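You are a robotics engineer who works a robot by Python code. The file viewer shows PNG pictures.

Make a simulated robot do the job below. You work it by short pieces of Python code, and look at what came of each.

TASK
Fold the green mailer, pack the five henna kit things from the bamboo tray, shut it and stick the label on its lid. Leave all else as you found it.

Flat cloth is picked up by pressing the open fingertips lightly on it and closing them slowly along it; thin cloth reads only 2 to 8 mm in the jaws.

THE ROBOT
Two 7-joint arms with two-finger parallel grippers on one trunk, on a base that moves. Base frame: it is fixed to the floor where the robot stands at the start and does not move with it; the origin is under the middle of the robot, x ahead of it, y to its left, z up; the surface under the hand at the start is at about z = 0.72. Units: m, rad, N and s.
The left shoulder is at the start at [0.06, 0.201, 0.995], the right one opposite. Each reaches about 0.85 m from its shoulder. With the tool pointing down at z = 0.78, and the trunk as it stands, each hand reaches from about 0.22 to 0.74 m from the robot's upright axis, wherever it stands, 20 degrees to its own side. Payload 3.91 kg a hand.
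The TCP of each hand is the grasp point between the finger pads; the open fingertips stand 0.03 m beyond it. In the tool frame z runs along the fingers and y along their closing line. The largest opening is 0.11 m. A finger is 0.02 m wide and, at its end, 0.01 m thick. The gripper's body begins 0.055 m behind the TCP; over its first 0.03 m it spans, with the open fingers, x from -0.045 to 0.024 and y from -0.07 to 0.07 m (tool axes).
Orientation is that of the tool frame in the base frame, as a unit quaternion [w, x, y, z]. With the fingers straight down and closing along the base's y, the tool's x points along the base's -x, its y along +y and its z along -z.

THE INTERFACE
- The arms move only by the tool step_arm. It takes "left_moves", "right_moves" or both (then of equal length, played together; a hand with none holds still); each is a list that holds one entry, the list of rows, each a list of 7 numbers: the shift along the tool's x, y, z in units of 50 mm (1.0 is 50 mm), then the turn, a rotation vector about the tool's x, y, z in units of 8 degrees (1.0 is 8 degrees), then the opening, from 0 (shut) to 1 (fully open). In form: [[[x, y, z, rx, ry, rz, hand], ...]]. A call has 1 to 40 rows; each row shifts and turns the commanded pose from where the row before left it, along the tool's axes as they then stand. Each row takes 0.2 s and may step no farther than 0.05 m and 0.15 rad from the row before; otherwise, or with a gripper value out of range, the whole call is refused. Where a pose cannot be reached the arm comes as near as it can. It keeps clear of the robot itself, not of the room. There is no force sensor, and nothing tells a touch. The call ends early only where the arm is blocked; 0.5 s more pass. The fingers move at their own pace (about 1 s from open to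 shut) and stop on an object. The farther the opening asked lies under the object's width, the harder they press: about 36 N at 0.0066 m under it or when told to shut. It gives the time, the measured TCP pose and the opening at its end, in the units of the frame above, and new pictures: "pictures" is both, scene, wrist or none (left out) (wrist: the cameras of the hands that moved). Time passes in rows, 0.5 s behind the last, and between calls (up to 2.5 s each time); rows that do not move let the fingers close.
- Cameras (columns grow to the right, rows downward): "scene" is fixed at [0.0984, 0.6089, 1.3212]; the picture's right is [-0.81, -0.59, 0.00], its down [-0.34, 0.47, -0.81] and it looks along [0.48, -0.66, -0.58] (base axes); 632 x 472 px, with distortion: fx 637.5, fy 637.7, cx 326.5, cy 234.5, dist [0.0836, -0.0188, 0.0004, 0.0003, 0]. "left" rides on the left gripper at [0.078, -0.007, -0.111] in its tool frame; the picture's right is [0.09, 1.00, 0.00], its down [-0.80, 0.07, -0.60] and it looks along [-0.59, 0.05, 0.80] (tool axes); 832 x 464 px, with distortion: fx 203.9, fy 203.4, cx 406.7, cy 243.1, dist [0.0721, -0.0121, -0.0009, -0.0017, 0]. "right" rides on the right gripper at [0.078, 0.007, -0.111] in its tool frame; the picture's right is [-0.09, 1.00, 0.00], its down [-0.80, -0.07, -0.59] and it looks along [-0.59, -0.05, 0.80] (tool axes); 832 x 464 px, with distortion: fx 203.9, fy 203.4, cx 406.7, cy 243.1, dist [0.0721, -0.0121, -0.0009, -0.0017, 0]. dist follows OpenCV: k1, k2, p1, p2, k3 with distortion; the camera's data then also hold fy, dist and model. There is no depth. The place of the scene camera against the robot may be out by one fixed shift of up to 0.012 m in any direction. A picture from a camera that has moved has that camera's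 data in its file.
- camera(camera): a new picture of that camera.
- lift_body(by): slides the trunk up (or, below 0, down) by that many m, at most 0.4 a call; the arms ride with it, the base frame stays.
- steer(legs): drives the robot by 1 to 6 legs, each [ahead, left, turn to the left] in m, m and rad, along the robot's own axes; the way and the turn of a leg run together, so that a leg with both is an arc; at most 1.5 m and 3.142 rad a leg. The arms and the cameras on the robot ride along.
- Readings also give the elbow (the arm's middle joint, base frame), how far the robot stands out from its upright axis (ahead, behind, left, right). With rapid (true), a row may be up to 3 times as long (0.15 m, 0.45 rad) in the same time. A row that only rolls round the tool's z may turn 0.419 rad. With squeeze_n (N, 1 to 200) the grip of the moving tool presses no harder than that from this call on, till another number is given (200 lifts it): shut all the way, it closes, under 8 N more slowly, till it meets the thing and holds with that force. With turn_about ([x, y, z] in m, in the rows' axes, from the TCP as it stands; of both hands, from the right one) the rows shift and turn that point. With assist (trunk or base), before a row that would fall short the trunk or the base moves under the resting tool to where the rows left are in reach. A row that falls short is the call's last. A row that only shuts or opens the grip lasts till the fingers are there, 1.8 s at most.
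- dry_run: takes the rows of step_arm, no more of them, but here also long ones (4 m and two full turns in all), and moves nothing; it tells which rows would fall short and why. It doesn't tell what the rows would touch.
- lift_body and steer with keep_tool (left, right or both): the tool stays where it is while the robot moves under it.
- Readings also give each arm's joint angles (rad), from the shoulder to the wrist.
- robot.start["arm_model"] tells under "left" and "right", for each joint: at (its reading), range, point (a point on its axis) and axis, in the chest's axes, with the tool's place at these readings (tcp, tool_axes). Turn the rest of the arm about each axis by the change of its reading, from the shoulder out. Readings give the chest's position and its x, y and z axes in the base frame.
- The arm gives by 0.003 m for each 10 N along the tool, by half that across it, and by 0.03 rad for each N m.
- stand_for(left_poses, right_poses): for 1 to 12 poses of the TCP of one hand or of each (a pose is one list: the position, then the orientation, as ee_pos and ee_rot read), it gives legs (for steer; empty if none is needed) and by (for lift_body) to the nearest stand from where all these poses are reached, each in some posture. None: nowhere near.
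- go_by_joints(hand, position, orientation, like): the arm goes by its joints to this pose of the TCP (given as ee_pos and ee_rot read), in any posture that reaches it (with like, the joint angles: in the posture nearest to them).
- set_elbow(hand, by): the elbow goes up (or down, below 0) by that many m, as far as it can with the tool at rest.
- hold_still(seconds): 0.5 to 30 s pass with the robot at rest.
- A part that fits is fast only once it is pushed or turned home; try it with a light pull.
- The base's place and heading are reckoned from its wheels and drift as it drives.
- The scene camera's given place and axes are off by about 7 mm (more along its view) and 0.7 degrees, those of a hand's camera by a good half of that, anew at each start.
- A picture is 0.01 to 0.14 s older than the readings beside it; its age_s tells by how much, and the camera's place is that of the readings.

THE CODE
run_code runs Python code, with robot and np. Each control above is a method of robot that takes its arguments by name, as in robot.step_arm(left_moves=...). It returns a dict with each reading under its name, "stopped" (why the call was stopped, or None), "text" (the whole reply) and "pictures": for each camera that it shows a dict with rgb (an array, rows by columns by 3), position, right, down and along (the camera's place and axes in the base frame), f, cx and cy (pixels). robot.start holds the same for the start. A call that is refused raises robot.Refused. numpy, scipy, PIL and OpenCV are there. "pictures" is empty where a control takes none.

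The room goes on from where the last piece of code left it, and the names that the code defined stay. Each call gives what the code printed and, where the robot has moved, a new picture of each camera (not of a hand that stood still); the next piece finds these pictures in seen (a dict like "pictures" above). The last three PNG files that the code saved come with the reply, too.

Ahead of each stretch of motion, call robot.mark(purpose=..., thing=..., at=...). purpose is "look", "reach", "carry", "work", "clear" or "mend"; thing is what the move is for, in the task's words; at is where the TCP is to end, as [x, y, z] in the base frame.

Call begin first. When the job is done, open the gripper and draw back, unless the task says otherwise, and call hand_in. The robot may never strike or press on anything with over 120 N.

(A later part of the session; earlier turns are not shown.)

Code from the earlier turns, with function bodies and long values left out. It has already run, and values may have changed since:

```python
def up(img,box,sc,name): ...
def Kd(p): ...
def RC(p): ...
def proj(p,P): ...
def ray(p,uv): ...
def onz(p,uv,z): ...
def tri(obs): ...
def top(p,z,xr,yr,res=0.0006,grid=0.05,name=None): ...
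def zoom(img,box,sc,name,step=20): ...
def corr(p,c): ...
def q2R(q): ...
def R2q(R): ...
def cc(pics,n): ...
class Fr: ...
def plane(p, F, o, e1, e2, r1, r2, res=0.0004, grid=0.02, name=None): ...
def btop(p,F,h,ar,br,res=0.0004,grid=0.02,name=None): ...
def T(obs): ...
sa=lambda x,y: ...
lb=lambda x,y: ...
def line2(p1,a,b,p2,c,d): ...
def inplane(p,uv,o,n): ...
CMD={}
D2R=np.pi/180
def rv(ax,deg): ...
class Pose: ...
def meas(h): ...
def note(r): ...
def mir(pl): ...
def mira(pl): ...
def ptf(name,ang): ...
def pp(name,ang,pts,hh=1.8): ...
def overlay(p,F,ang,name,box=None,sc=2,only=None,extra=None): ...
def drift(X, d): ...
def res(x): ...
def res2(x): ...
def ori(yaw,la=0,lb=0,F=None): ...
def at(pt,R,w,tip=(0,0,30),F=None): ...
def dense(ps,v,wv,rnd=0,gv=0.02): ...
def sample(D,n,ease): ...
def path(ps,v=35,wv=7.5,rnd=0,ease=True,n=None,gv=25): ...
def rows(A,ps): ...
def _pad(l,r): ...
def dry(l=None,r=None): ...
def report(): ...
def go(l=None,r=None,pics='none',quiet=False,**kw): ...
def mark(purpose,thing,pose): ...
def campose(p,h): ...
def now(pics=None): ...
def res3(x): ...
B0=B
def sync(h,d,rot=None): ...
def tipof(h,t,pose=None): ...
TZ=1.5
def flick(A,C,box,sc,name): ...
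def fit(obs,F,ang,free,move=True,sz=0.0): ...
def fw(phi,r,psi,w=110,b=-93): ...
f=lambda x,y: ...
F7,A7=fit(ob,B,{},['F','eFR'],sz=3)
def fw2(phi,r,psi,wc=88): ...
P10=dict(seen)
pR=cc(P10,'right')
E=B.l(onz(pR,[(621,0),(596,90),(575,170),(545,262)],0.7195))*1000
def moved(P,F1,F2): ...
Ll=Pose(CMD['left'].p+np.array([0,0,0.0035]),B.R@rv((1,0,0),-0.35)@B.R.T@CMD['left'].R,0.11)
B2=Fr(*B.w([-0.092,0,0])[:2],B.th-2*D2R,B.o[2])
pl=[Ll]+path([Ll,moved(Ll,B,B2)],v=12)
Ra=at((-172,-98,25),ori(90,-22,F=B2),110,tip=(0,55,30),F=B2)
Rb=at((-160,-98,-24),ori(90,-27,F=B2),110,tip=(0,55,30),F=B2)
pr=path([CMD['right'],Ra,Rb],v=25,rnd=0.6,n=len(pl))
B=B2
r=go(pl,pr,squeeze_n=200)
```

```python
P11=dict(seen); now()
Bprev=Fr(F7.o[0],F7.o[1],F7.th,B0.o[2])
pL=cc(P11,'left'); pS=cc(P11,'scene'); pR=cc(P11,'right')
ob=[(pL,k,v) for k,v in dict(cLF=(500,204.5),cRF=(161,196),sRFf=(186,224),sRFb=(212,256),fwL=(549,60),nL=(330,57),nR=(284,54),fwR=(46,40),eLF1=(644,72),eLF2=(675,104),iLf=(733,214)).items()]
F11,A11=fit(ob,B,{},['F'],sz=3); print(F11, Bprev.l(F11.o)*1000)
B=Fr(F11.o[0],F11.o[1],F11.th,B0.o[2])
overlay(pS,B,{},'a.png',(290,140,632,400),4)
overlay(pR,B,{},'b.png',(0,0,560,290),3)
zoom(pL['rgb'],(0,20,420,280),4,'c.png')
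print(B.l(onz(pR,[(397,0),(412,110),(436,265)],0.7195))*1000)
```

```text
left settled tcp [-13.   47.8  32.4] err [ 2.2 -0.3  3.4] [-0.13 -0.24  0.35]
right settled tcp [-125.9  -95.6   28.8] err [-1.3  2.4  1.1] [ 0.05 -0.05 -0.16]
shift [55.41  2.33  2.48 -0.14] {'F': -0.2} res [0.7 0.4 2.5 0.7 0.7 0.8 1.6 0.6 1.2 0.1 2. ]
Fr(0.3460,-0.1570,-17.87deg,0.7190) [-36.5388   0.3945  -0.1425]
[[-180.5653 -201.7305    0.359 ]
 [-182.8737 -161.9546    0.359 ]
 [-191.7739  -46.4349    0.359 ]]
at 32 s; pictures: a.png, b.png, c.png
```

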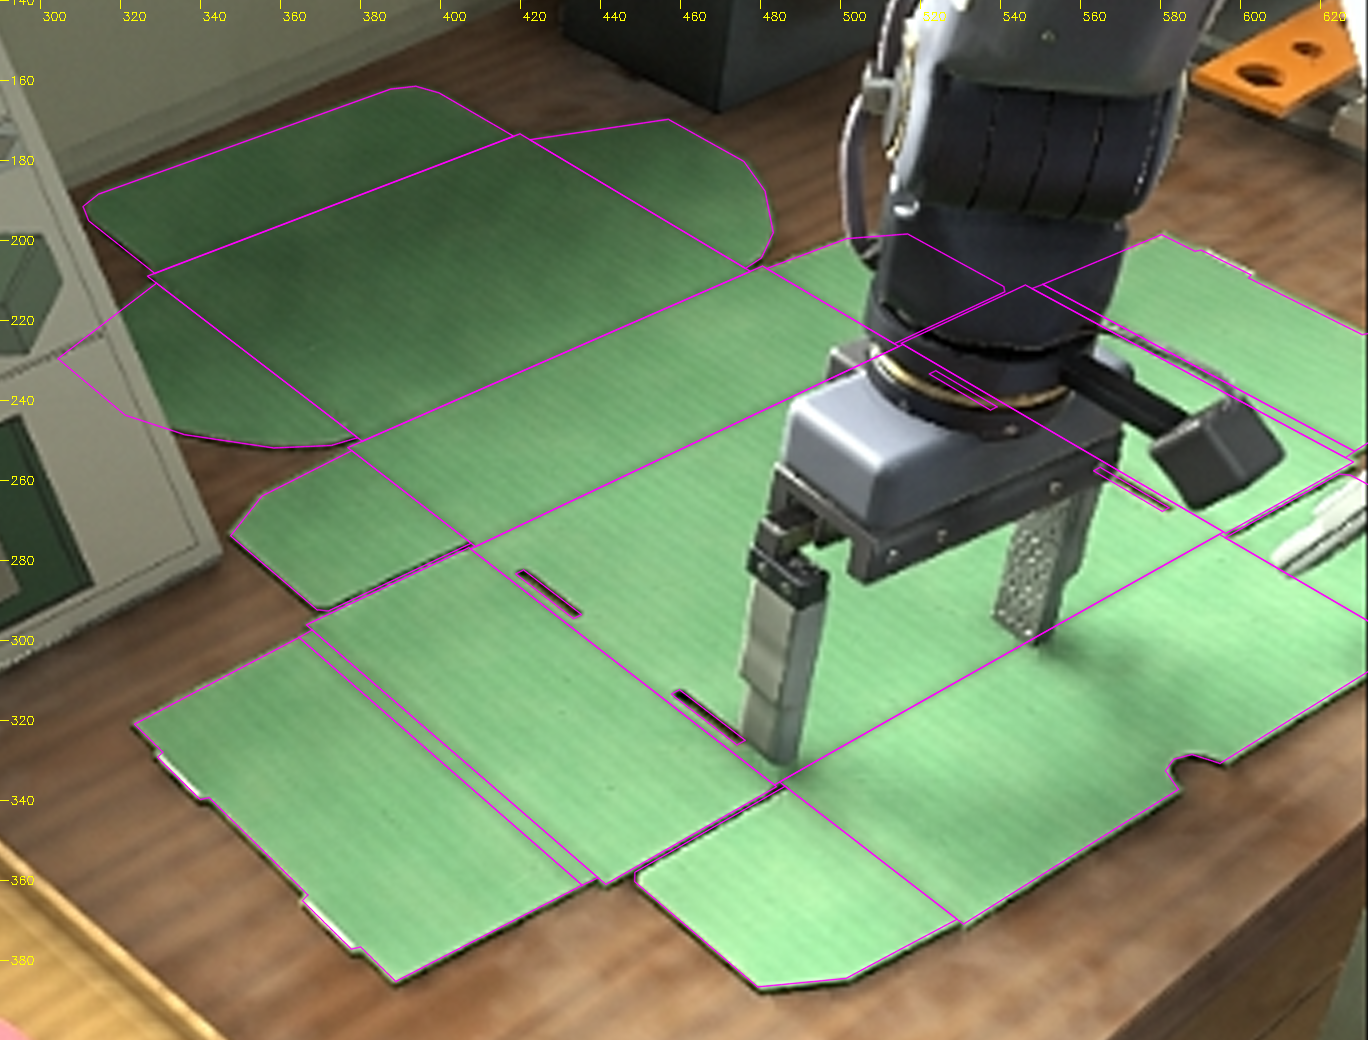

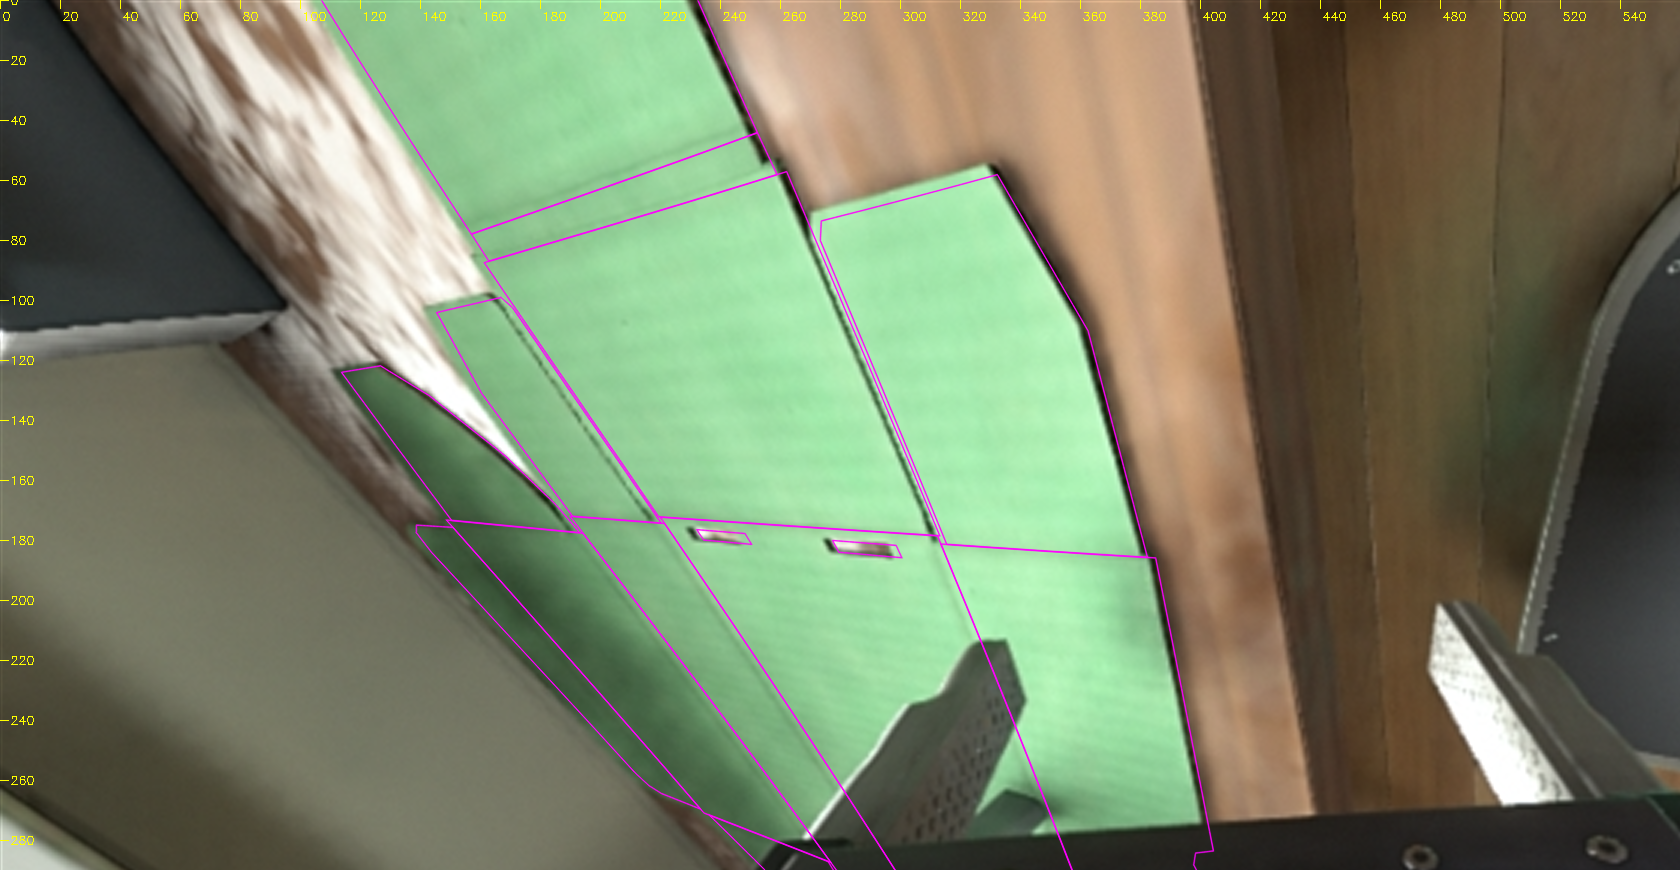

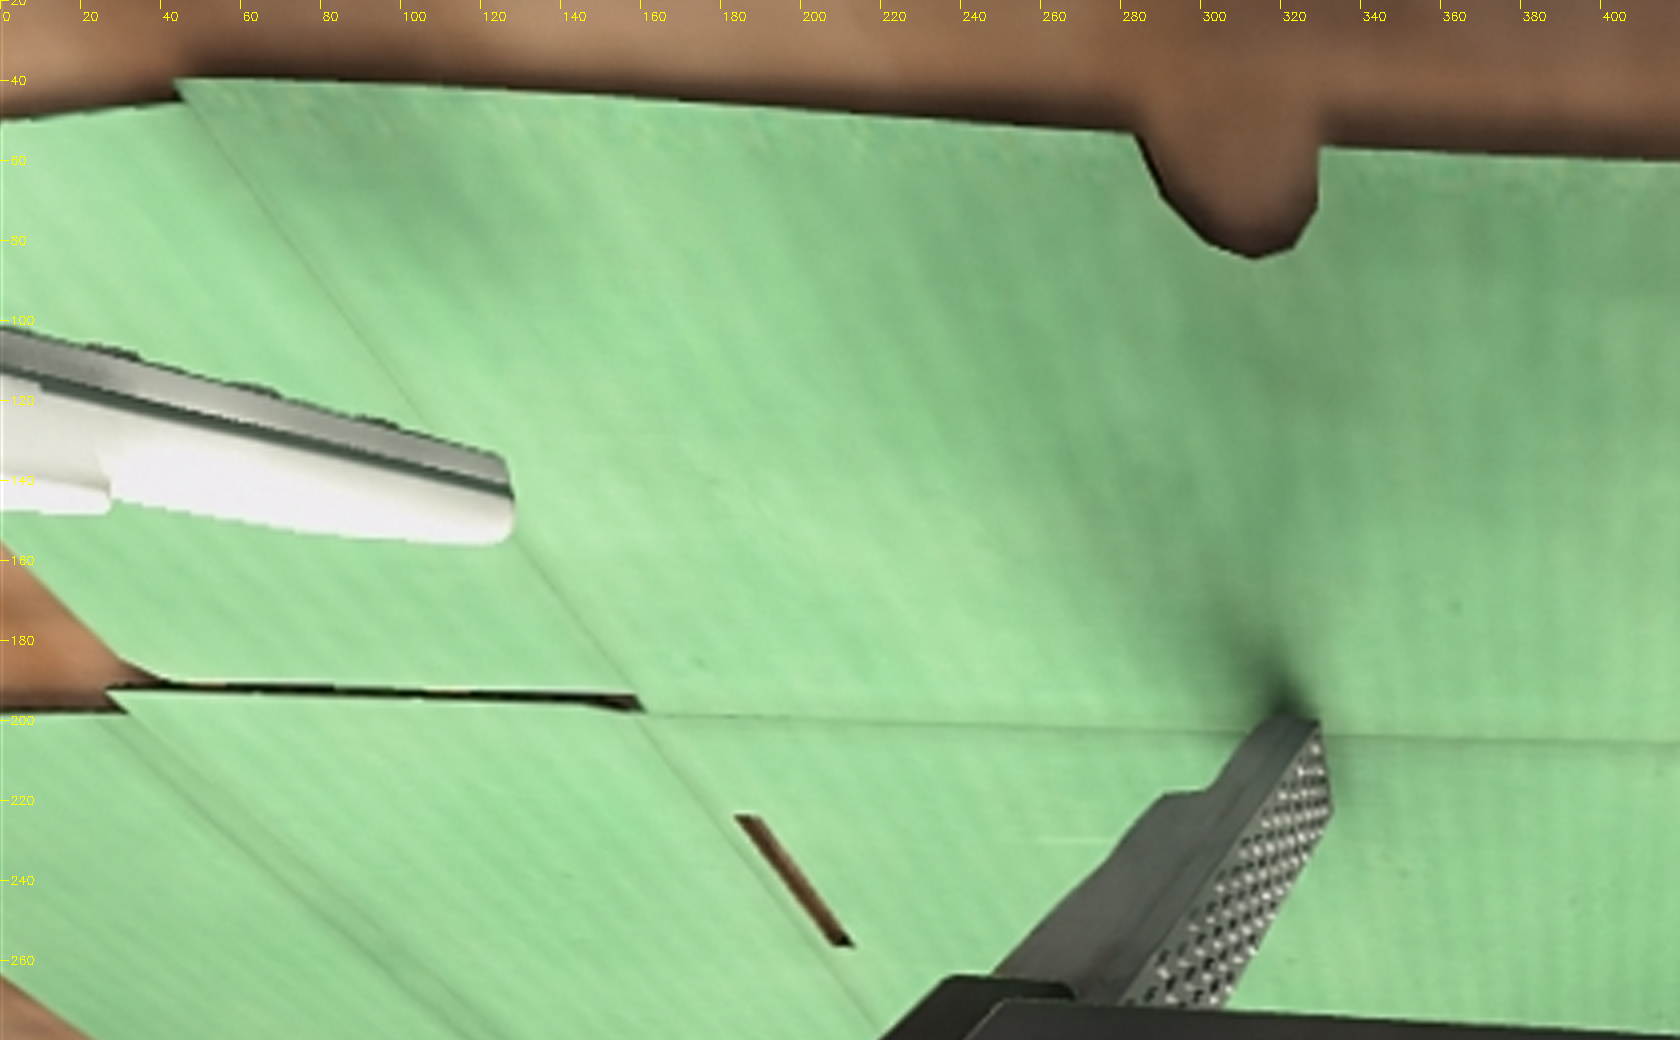

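```python
Lc=CMD['left']; la0=B.l(Lc.p)*1000; print(la0)
LR=ori(0)
up1=at((-55,45,14),LR,110); up2=at((122,45,14),LR,110); dn=at((135,45,-0.8),LR,110); en=at((-5,45,-0.8),LR,110)
p1=path([Lc,Lc.sh((3,0,12)),up2,dn.sh((0,0,8))],v=35,rnd=0.3)+[dn.sh((0,0,3)),dn]
p2=path([dn,en],v=12)
dry(p1+p2)
mark('mend','green mailer',en)
r=go(p1+p2,None)
```

```text
[-68.5919  48.7923  29.    ]
dry(24 rows): every row is in reach
t 37.8 rows 24
left tcp [-3.2 45.1 34.1] err [1.8 0.1 4.9] rot err [-0.04 -0.47  0.04] w 109.9/110.0 [-0.469, 0.995, -0.157, 1.681, -0.342, 0.621, 0.709]
right tcp [-184.5  -91.5   27.5] err [-0.3  1.  -0.2] rot err [-0.05 -0.02 -0.03] w 109.1/110.0 [-0.435, 0.974, 0.009, 2.613, -2.478, 0.888, 1.388]
at 38 s; pictures: scene, left
```

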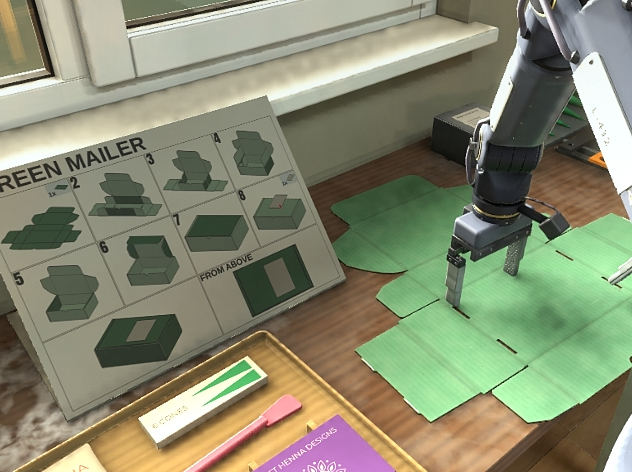

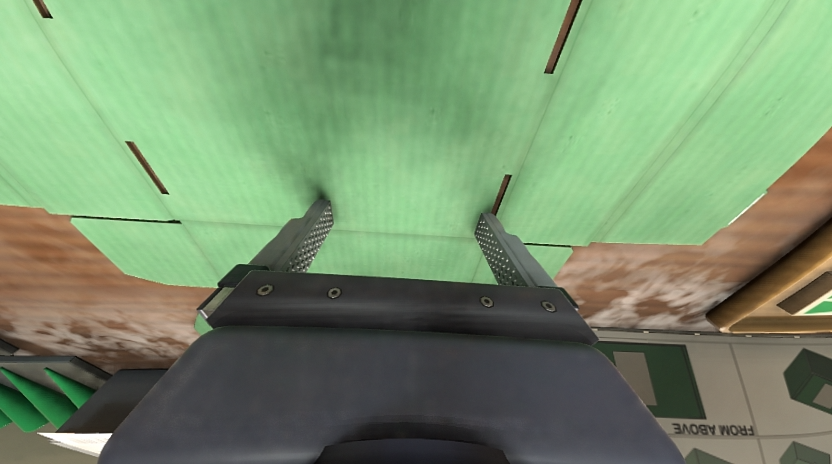

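```python
def grab():
    return {n:robot.camera(camera=n)['pictures'][n] for n in('scene','left','right')}
P12=grab()
pL=cc(P12,'left'); pS=cc(P12,'scene'); pR=cc(P12,'right')
ob=[(pL,k,v) for k,v in dict(cRB=(181,222),sRBf=(129,141),sRBb=(165,194),sRFb=(49,18),sLFb=(548,73),sLBf=(507,175),iLb=(701,246)).items()]+[(pS,k,v) for k,v in dict(iLf=(430,422),iLb=(355,348),fwL=(577,403),cLF=(527,366)).items()]
F12,A12=fit(ob,B,{},[],sz=1); print(F12)
B=Fr(F12.o[0],F12.o[1],F12.th,B0.o[2])
overlay(pS,B,{},'a.png',(290,140,632,440),3.5)
overlay(pR,B,{},'b.png',(0,0,560,290),3)
print(tipof('right',(0,55,30)),tipof('right',(0,-55,30)),tipof('left',(0,55,30)))
```

```text
shift [-63.46  -2.66   1.01  -0.33] {} res [2.  0.8 0.7 0.8 0.8 0.7 1.6 1.6 3.  1.6 1.4]
Fr(0.2848,-0.1401,-16.86deg,0.7188)
[-157.9  -84.5  -24.3] [-60.1 -90.5  25.7] [ 62.3 101.7   4. ]
at 38 s; pictures: a.png, b.png
```

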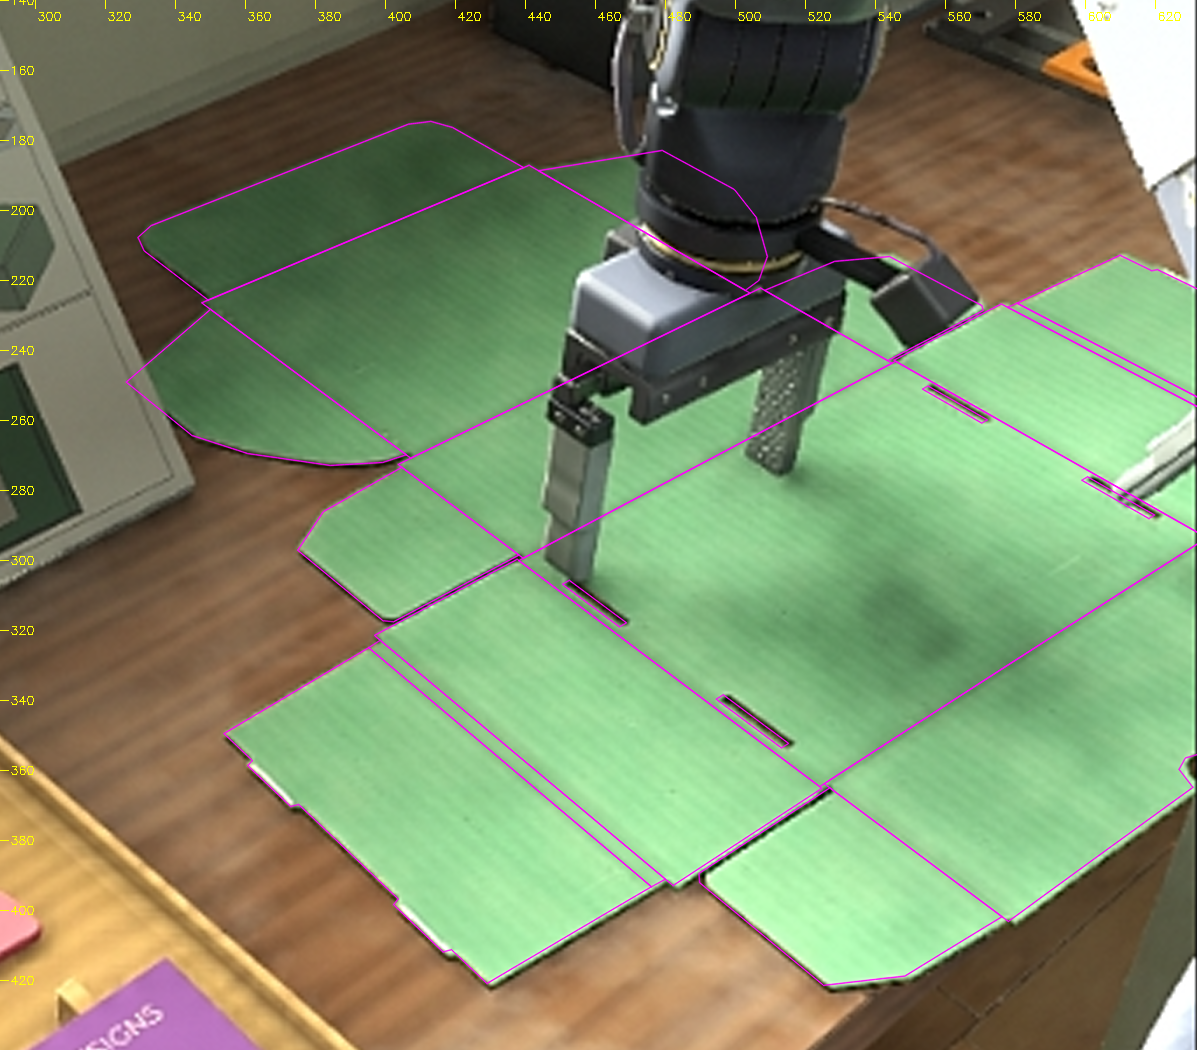

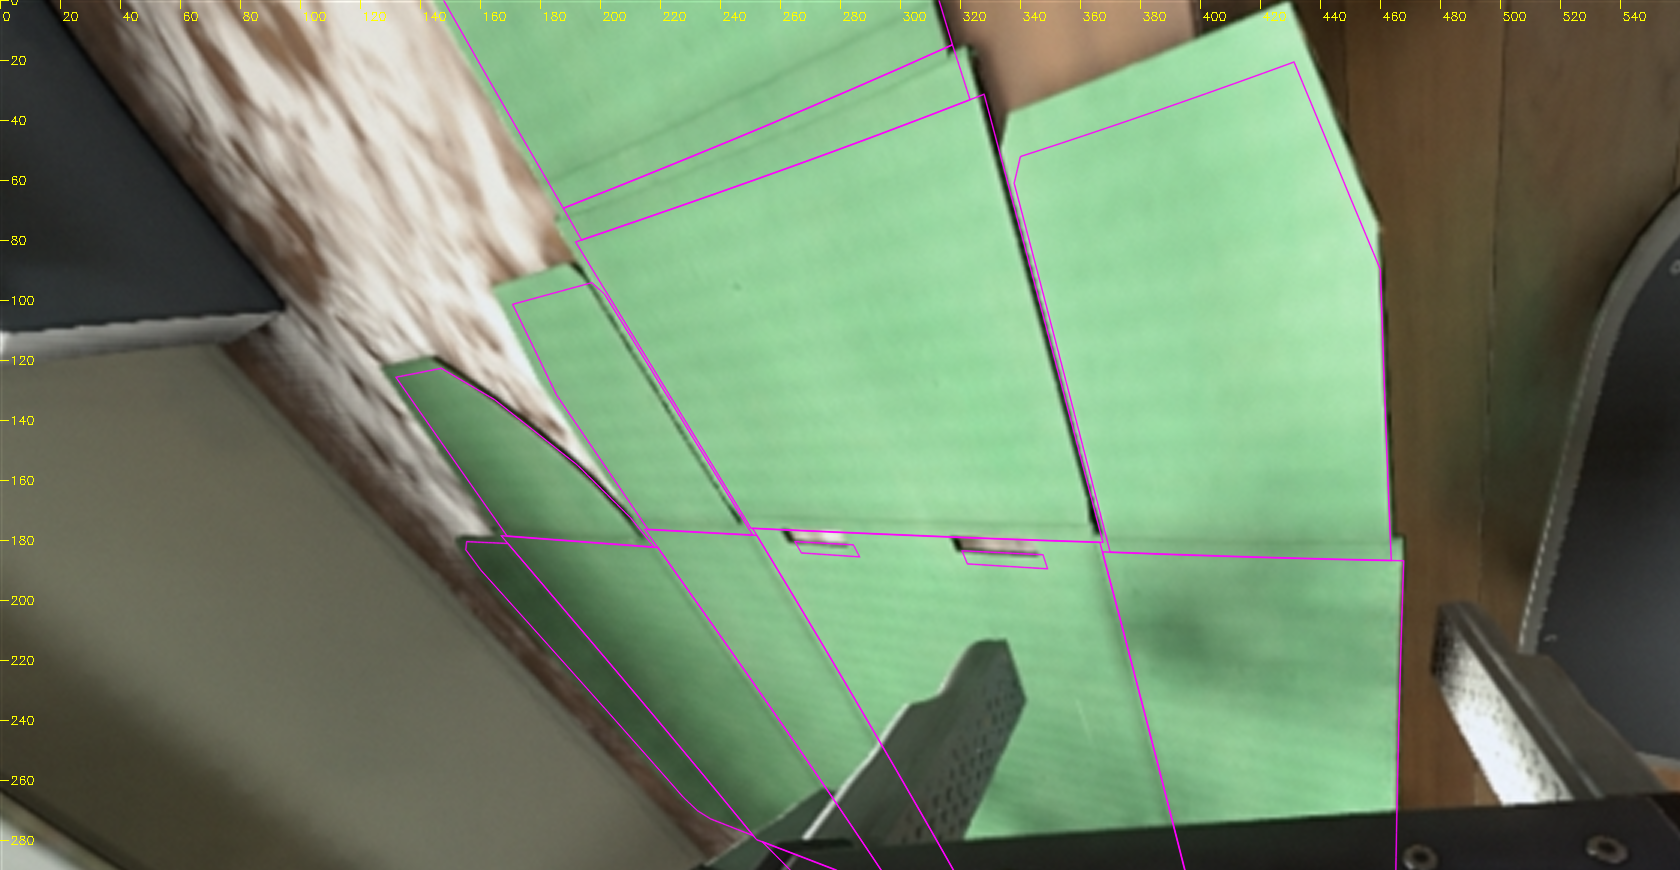

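```python
Lc=CMD['left']; Lpin=at((-3,48,-1.2),ori(0),110)
pl=path([Lc,Lc.sh((-4,0,11)),Lpin.sh((6,0,11)),Lpin],v=22,rnd=0.3)
def fpad(phi,s_,psi,w=110,b=-92,R_=77):
    e=np.array([-78-R_*np.cos(phi*D2R),b,TZ+R_*np.sin(phi*D2R)]); t=e+s_*np.array([np.sin(psi*D2R),0,-np.cos(psi*D2R)])
    return at(t,ori(90,-psi),w,tip=(0,w/2,30))
def ftip(phi,r,psi,w=110,b=-92):
    return at((-78-r*np.cos(phi*D2R)-1*np.sin(phi*D2R),b,TZ+1+r*np.sin(phi*D2R)-1*np.cos(phi*D2R)),ori(90,-psi),w,tip=(0,w/2,30))
pr=path([CMD['right'],fpad(0,27,27,R_=80)],n=len(pl))
pr+=[fpad(p,27,27) for p in(2,6,12,19,27,35,43,51,58)]+[ftip(66,52,26),ftip(74,54,24),ftip(82,56,22),ftip(90,58,20),ftip(98,59,19),ftip(105,60,18),ftip(111,60,18),ftip(115,60,18)]
dry(pl,pr)
mark('work','green mailer front wall',pr[-1])
r=go(pl,pr)
```

```text
dry(22 rows): every row is in reach
t 42.6 rows 22
left tcp [-2.  46.6 33.5] err [ 1.  -1.4  4.7] rot err [ 0.05 -0.34  0.76] w 109.9/110.0 [-0.583, 0.939, -0.201, 1.897, -0.335, 0.487, 0.831]
right tcp [-11.3 -91.2 102. ] err [-0.8  0.8 -0.9] rot err [0.26 0.6  0.1 ] w 109.7/110.0 [-0.553, 0.588, -0.279, 2.224, -1.033, 0.288, -0.36]
at 43 s; pictures: scene, right, left
```

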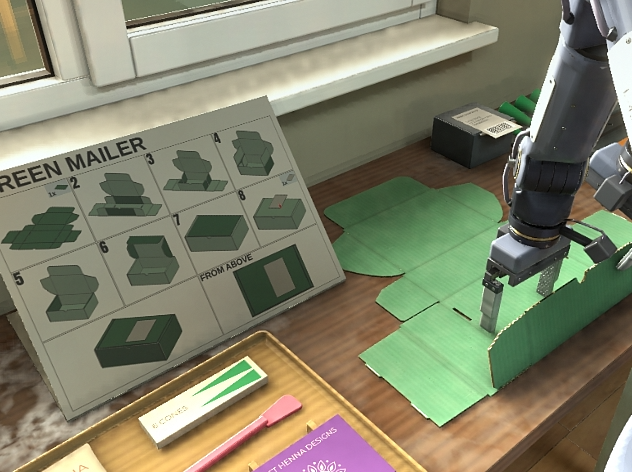

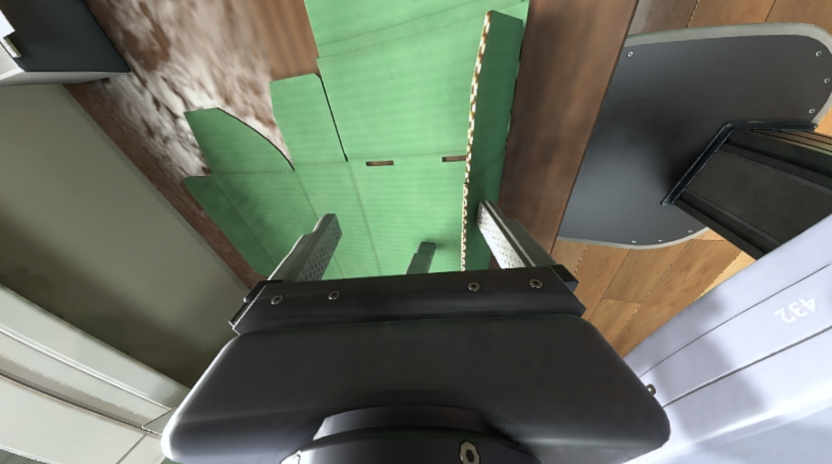

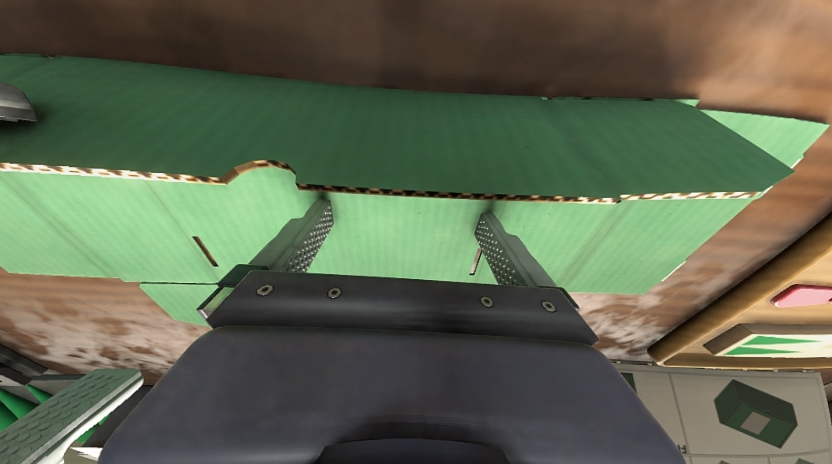

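```python
P13=dict(seen); now()
pL=cc(P13,'left'); pS=cc(P13,'scene'); pR=cc(P13,'right')
ob=[(pL,k,v) for k,v in dict(cRB=(222,284.5),sRBf=(195,236.5),sRBb=(215,265.5),sLBb=(472,275),iLb=(646,294),iLf=(828,124),nL=(297,189),nR=(226,184)).items()]+[(pS,k,v) for k,v in dict(iLf=(443,426),iLb=(359,356),cLB=(440,302)).items()]+[(pR,k,v) for k,v in dict(cRB=(347,160),sRBb=(366,163.5),sRBf=(393,163),sRFb=(442,159.5),lR=(293,169)).items()]
F13,A13=fit(ob,B,{'F':110},['F'],sz=1); print(F13)
B=Fr(F13.o[0],F13.o[1],F13.th,B0.o[2])
overlay(pS,B,A13,'a.png',(290,140,632,440),3.5)
overlay(pR,B,A13,'b.png',(150,0,600,290),3.5)
overlay(pL,B,A13,'c.png',(0,0,832,320),2)
print(tipof('right',(0,55,30)),tipof('right',(0,-55,30)),tipof('left',(0,55,30)))
```

```text
left settled tcp [-1.6 47.3 32.5] err [ 1.4 -0.7  3.7] [-0.08 -0.14  0.57]
right settled tcp [-10.9 -90.  102.6] err [-0.4  2.  -0.3] [ 0.25  0.53 -0.05]
shift [ 1.94 -1.    2.8   0.03] {'F': 108.3} res [2.7 1.5 2.4 0.4 1.6 1.4 0.8 5.4 4.5 1.7 1.9 2.  2.1 2.8 2.4 2.6]
Fr(0.2863,-0.1416,-14.05deg,0.7192)
[-61.1 -87.2  56.9] [ 43.7 -92.3  89.8] [  0.6 102.8   3.5]
at 43 s; pictures: a.png, b.png, c.png
```

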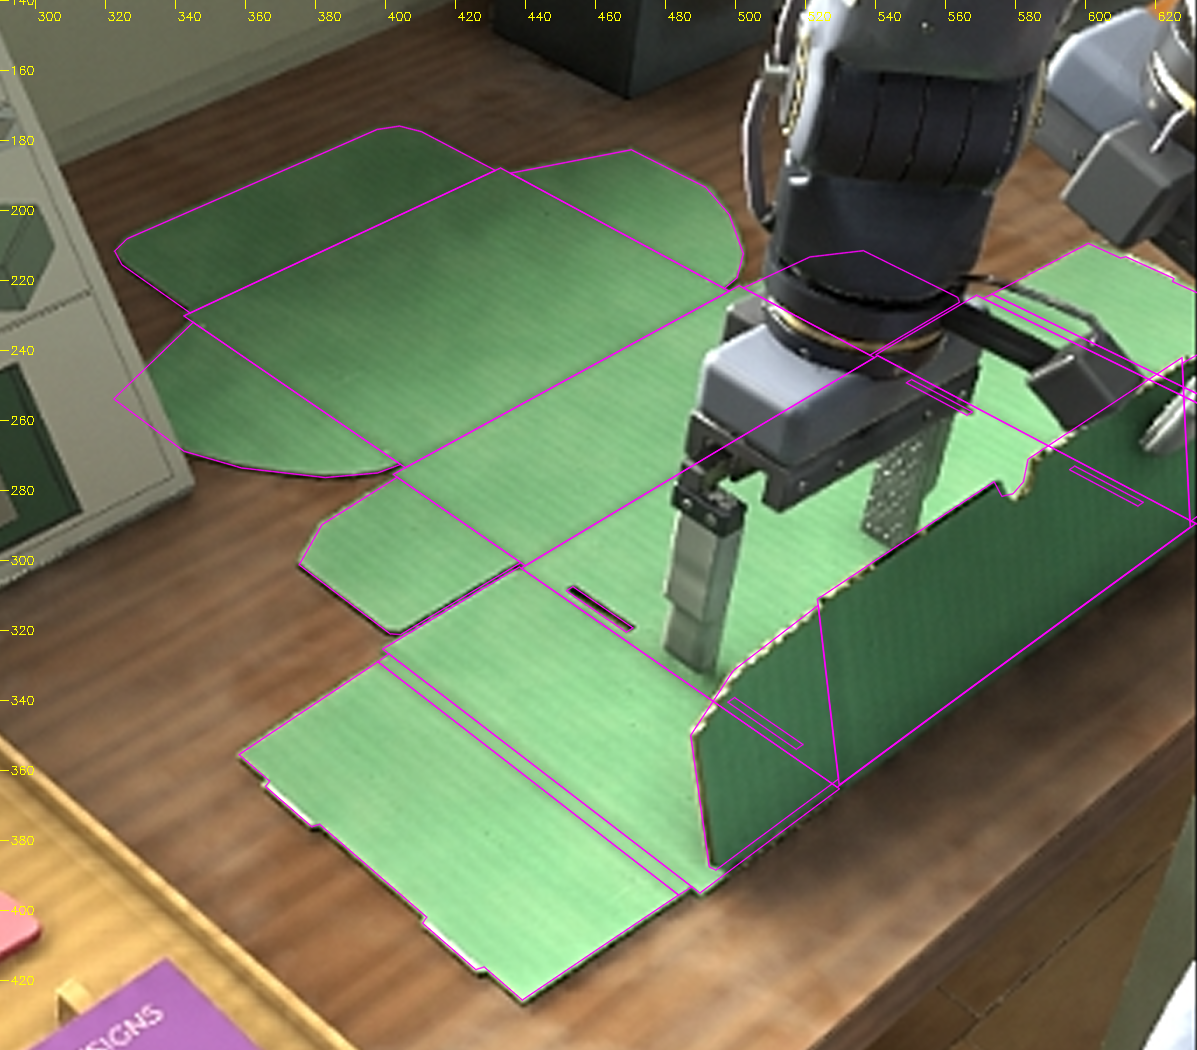

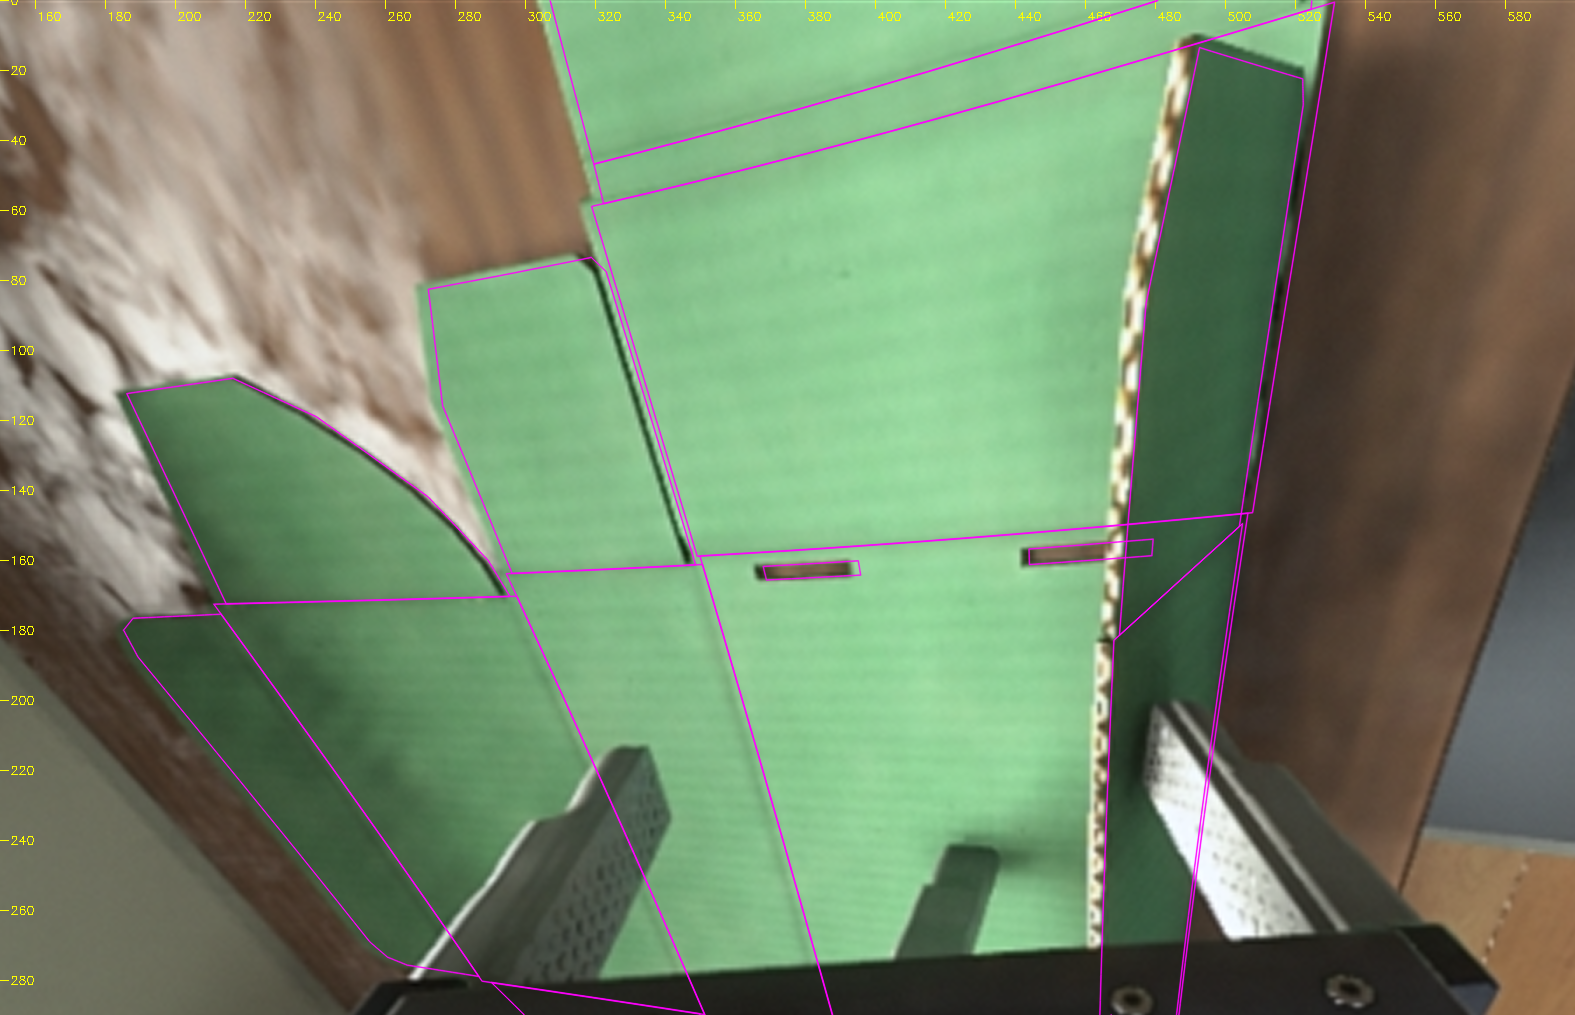

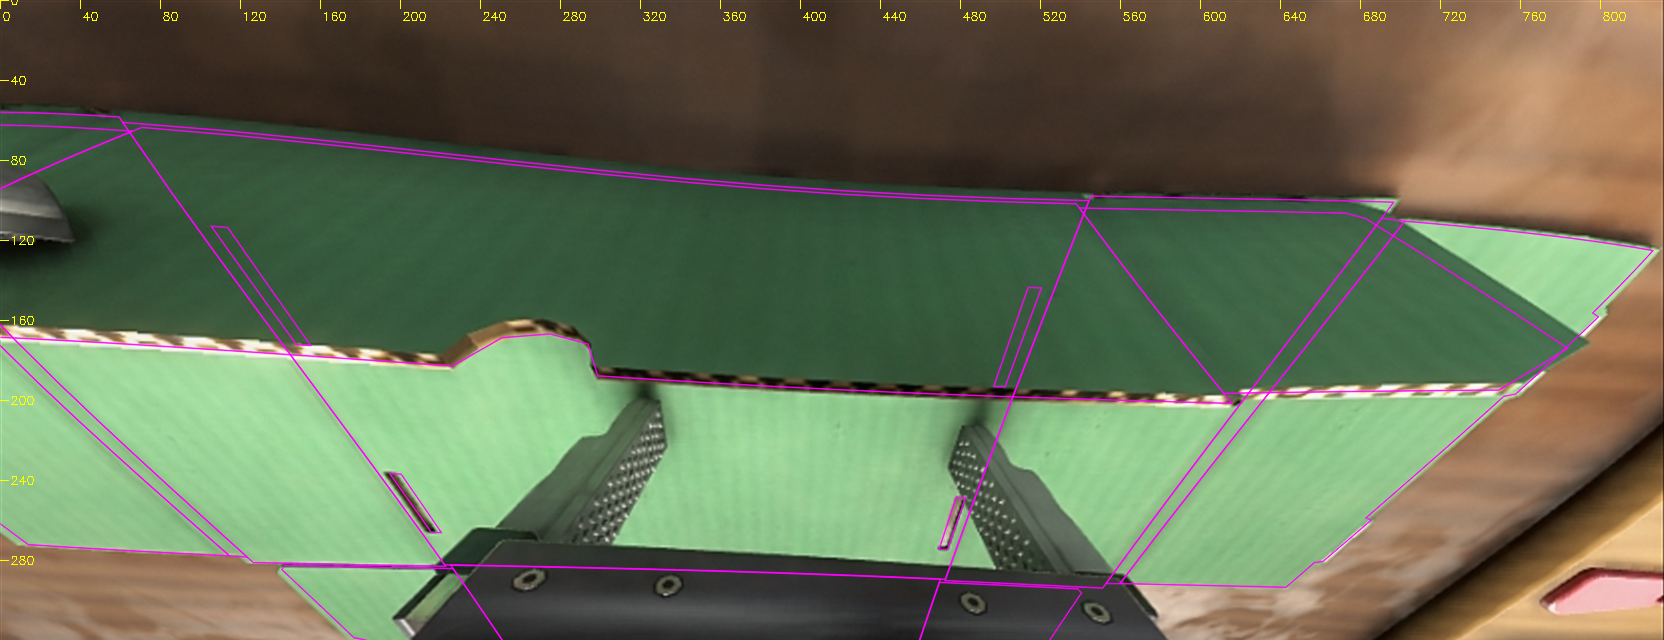

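```python
Rc=CMD['right']
pr=path([Rc,Rc.sh((-22,0,3)),Rc.sh((-45,0,-4))],v=10)
mark('clear','green mailer front wall',pr[-1])
r=go(None,pr)
P14=grab()
overlay(cc(P14,'right'),B,{'F':80},'b.png',(150,0,650,290),3)
overlay(cc(P14,'scene'),B,{'F':80},'a.png',(290,140,632,440),3.5)
```

```text
t 44.3 rows 7
left tcp [-1.6 47.8 33.5] err [ 1.  -1.4  4.7] rot err [ 0.03 -0.34  0.76] w 109.9/110.0 [-0.581, 0.939, -0.201, 1.897, -0.335, 0.487, 0.831]
right tcp [-62.  -89.9  97. ] err [-0.1  0.4 -1.9] rot err [ 0.11  0.16 -0.08] w 109.4/110.0 [-0.792, 0.59, -0.501, 2.377, -1.215, 0.154, -0.096]
at 44 s; pictures: scene, right, b.png, a.png
```

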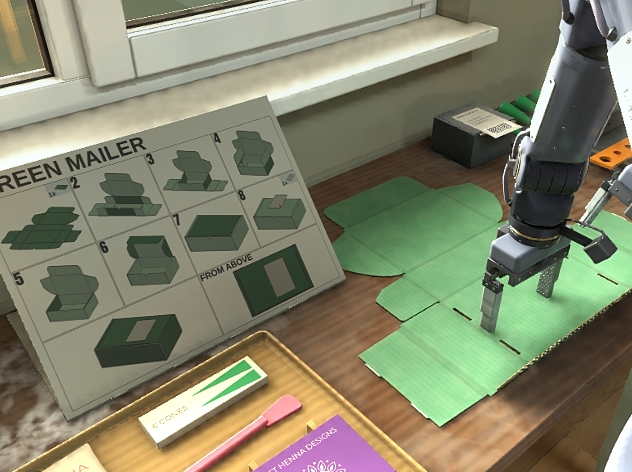

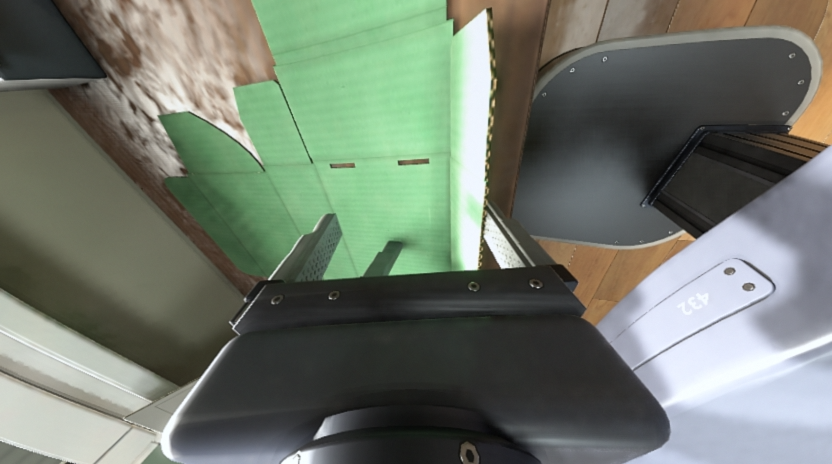

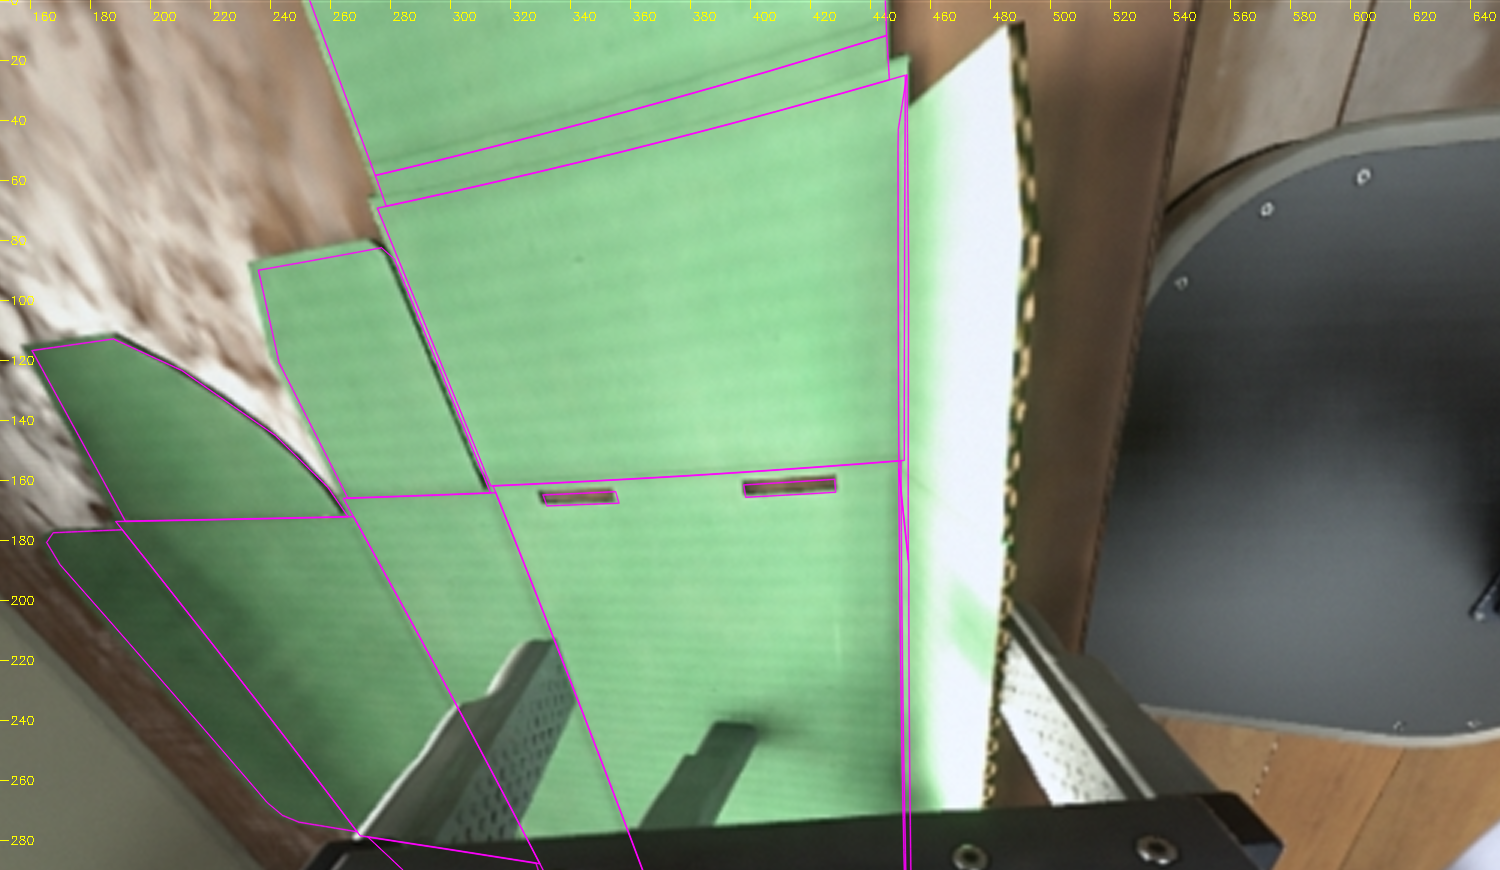

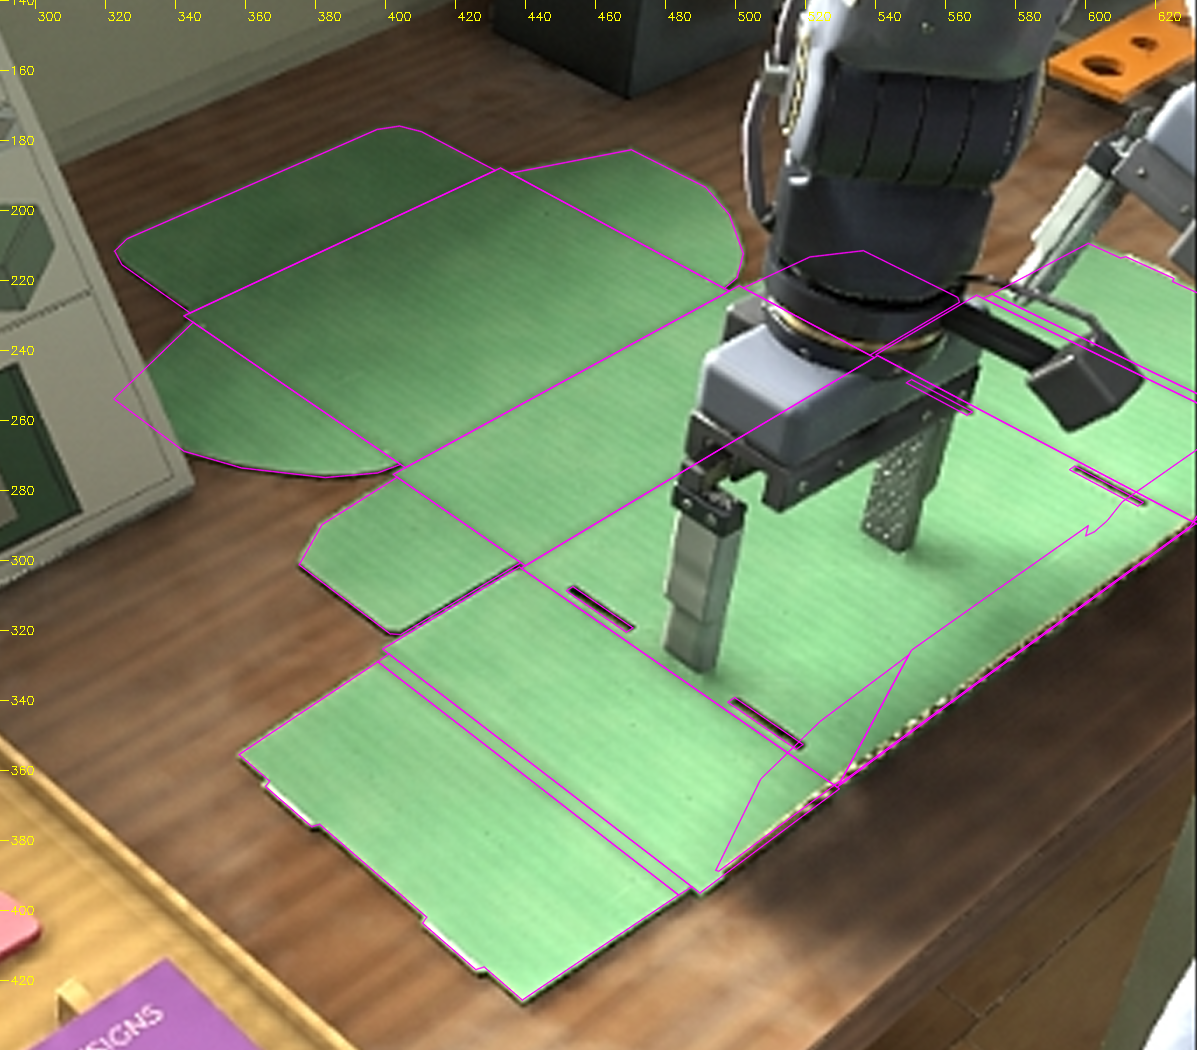

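```python
Rc=CMD['right']
pr=path([Rc,Rc.sh((-12,0,-7)),Rc.sh((-22,0,-18))],v=10)
mark('clear','green mailer front wall',pr[-1])
r=go(None,pr)
P15=grab()
overlay(cc(P15,'right'),B,{'F':50},'b.png',(150,0,650,290),3)
overlay(cc(P15,'scene'),B,{'F':50},'a.png',(290,140,632,440),3.5)
print(tipof('right',(0,55,30)))
```

```text
t 45.6 rows 5
left tcp [-1.6 47.8 33.5] err [ 1.  -1.4  4.7] rot err [ 0.03 -0.34  0.76] w 109.9/110.0 [-0.583, 0.939, -0.201, 1.897, -0.335, 0.489, 0.831]
right tcp [-83.8 -90.3  79.9] err [ 0.1 -0.  -1. ] rot err [-0.04  0.15 -0.11] w 109.1/110.0 [-1.115, 0.824, -0.874, 2.449, -1.197, -0.18, 0.002]
[-126.9  -88.2   34.4]
at 46 s; pictures: scene, right, b.png, a.png
```

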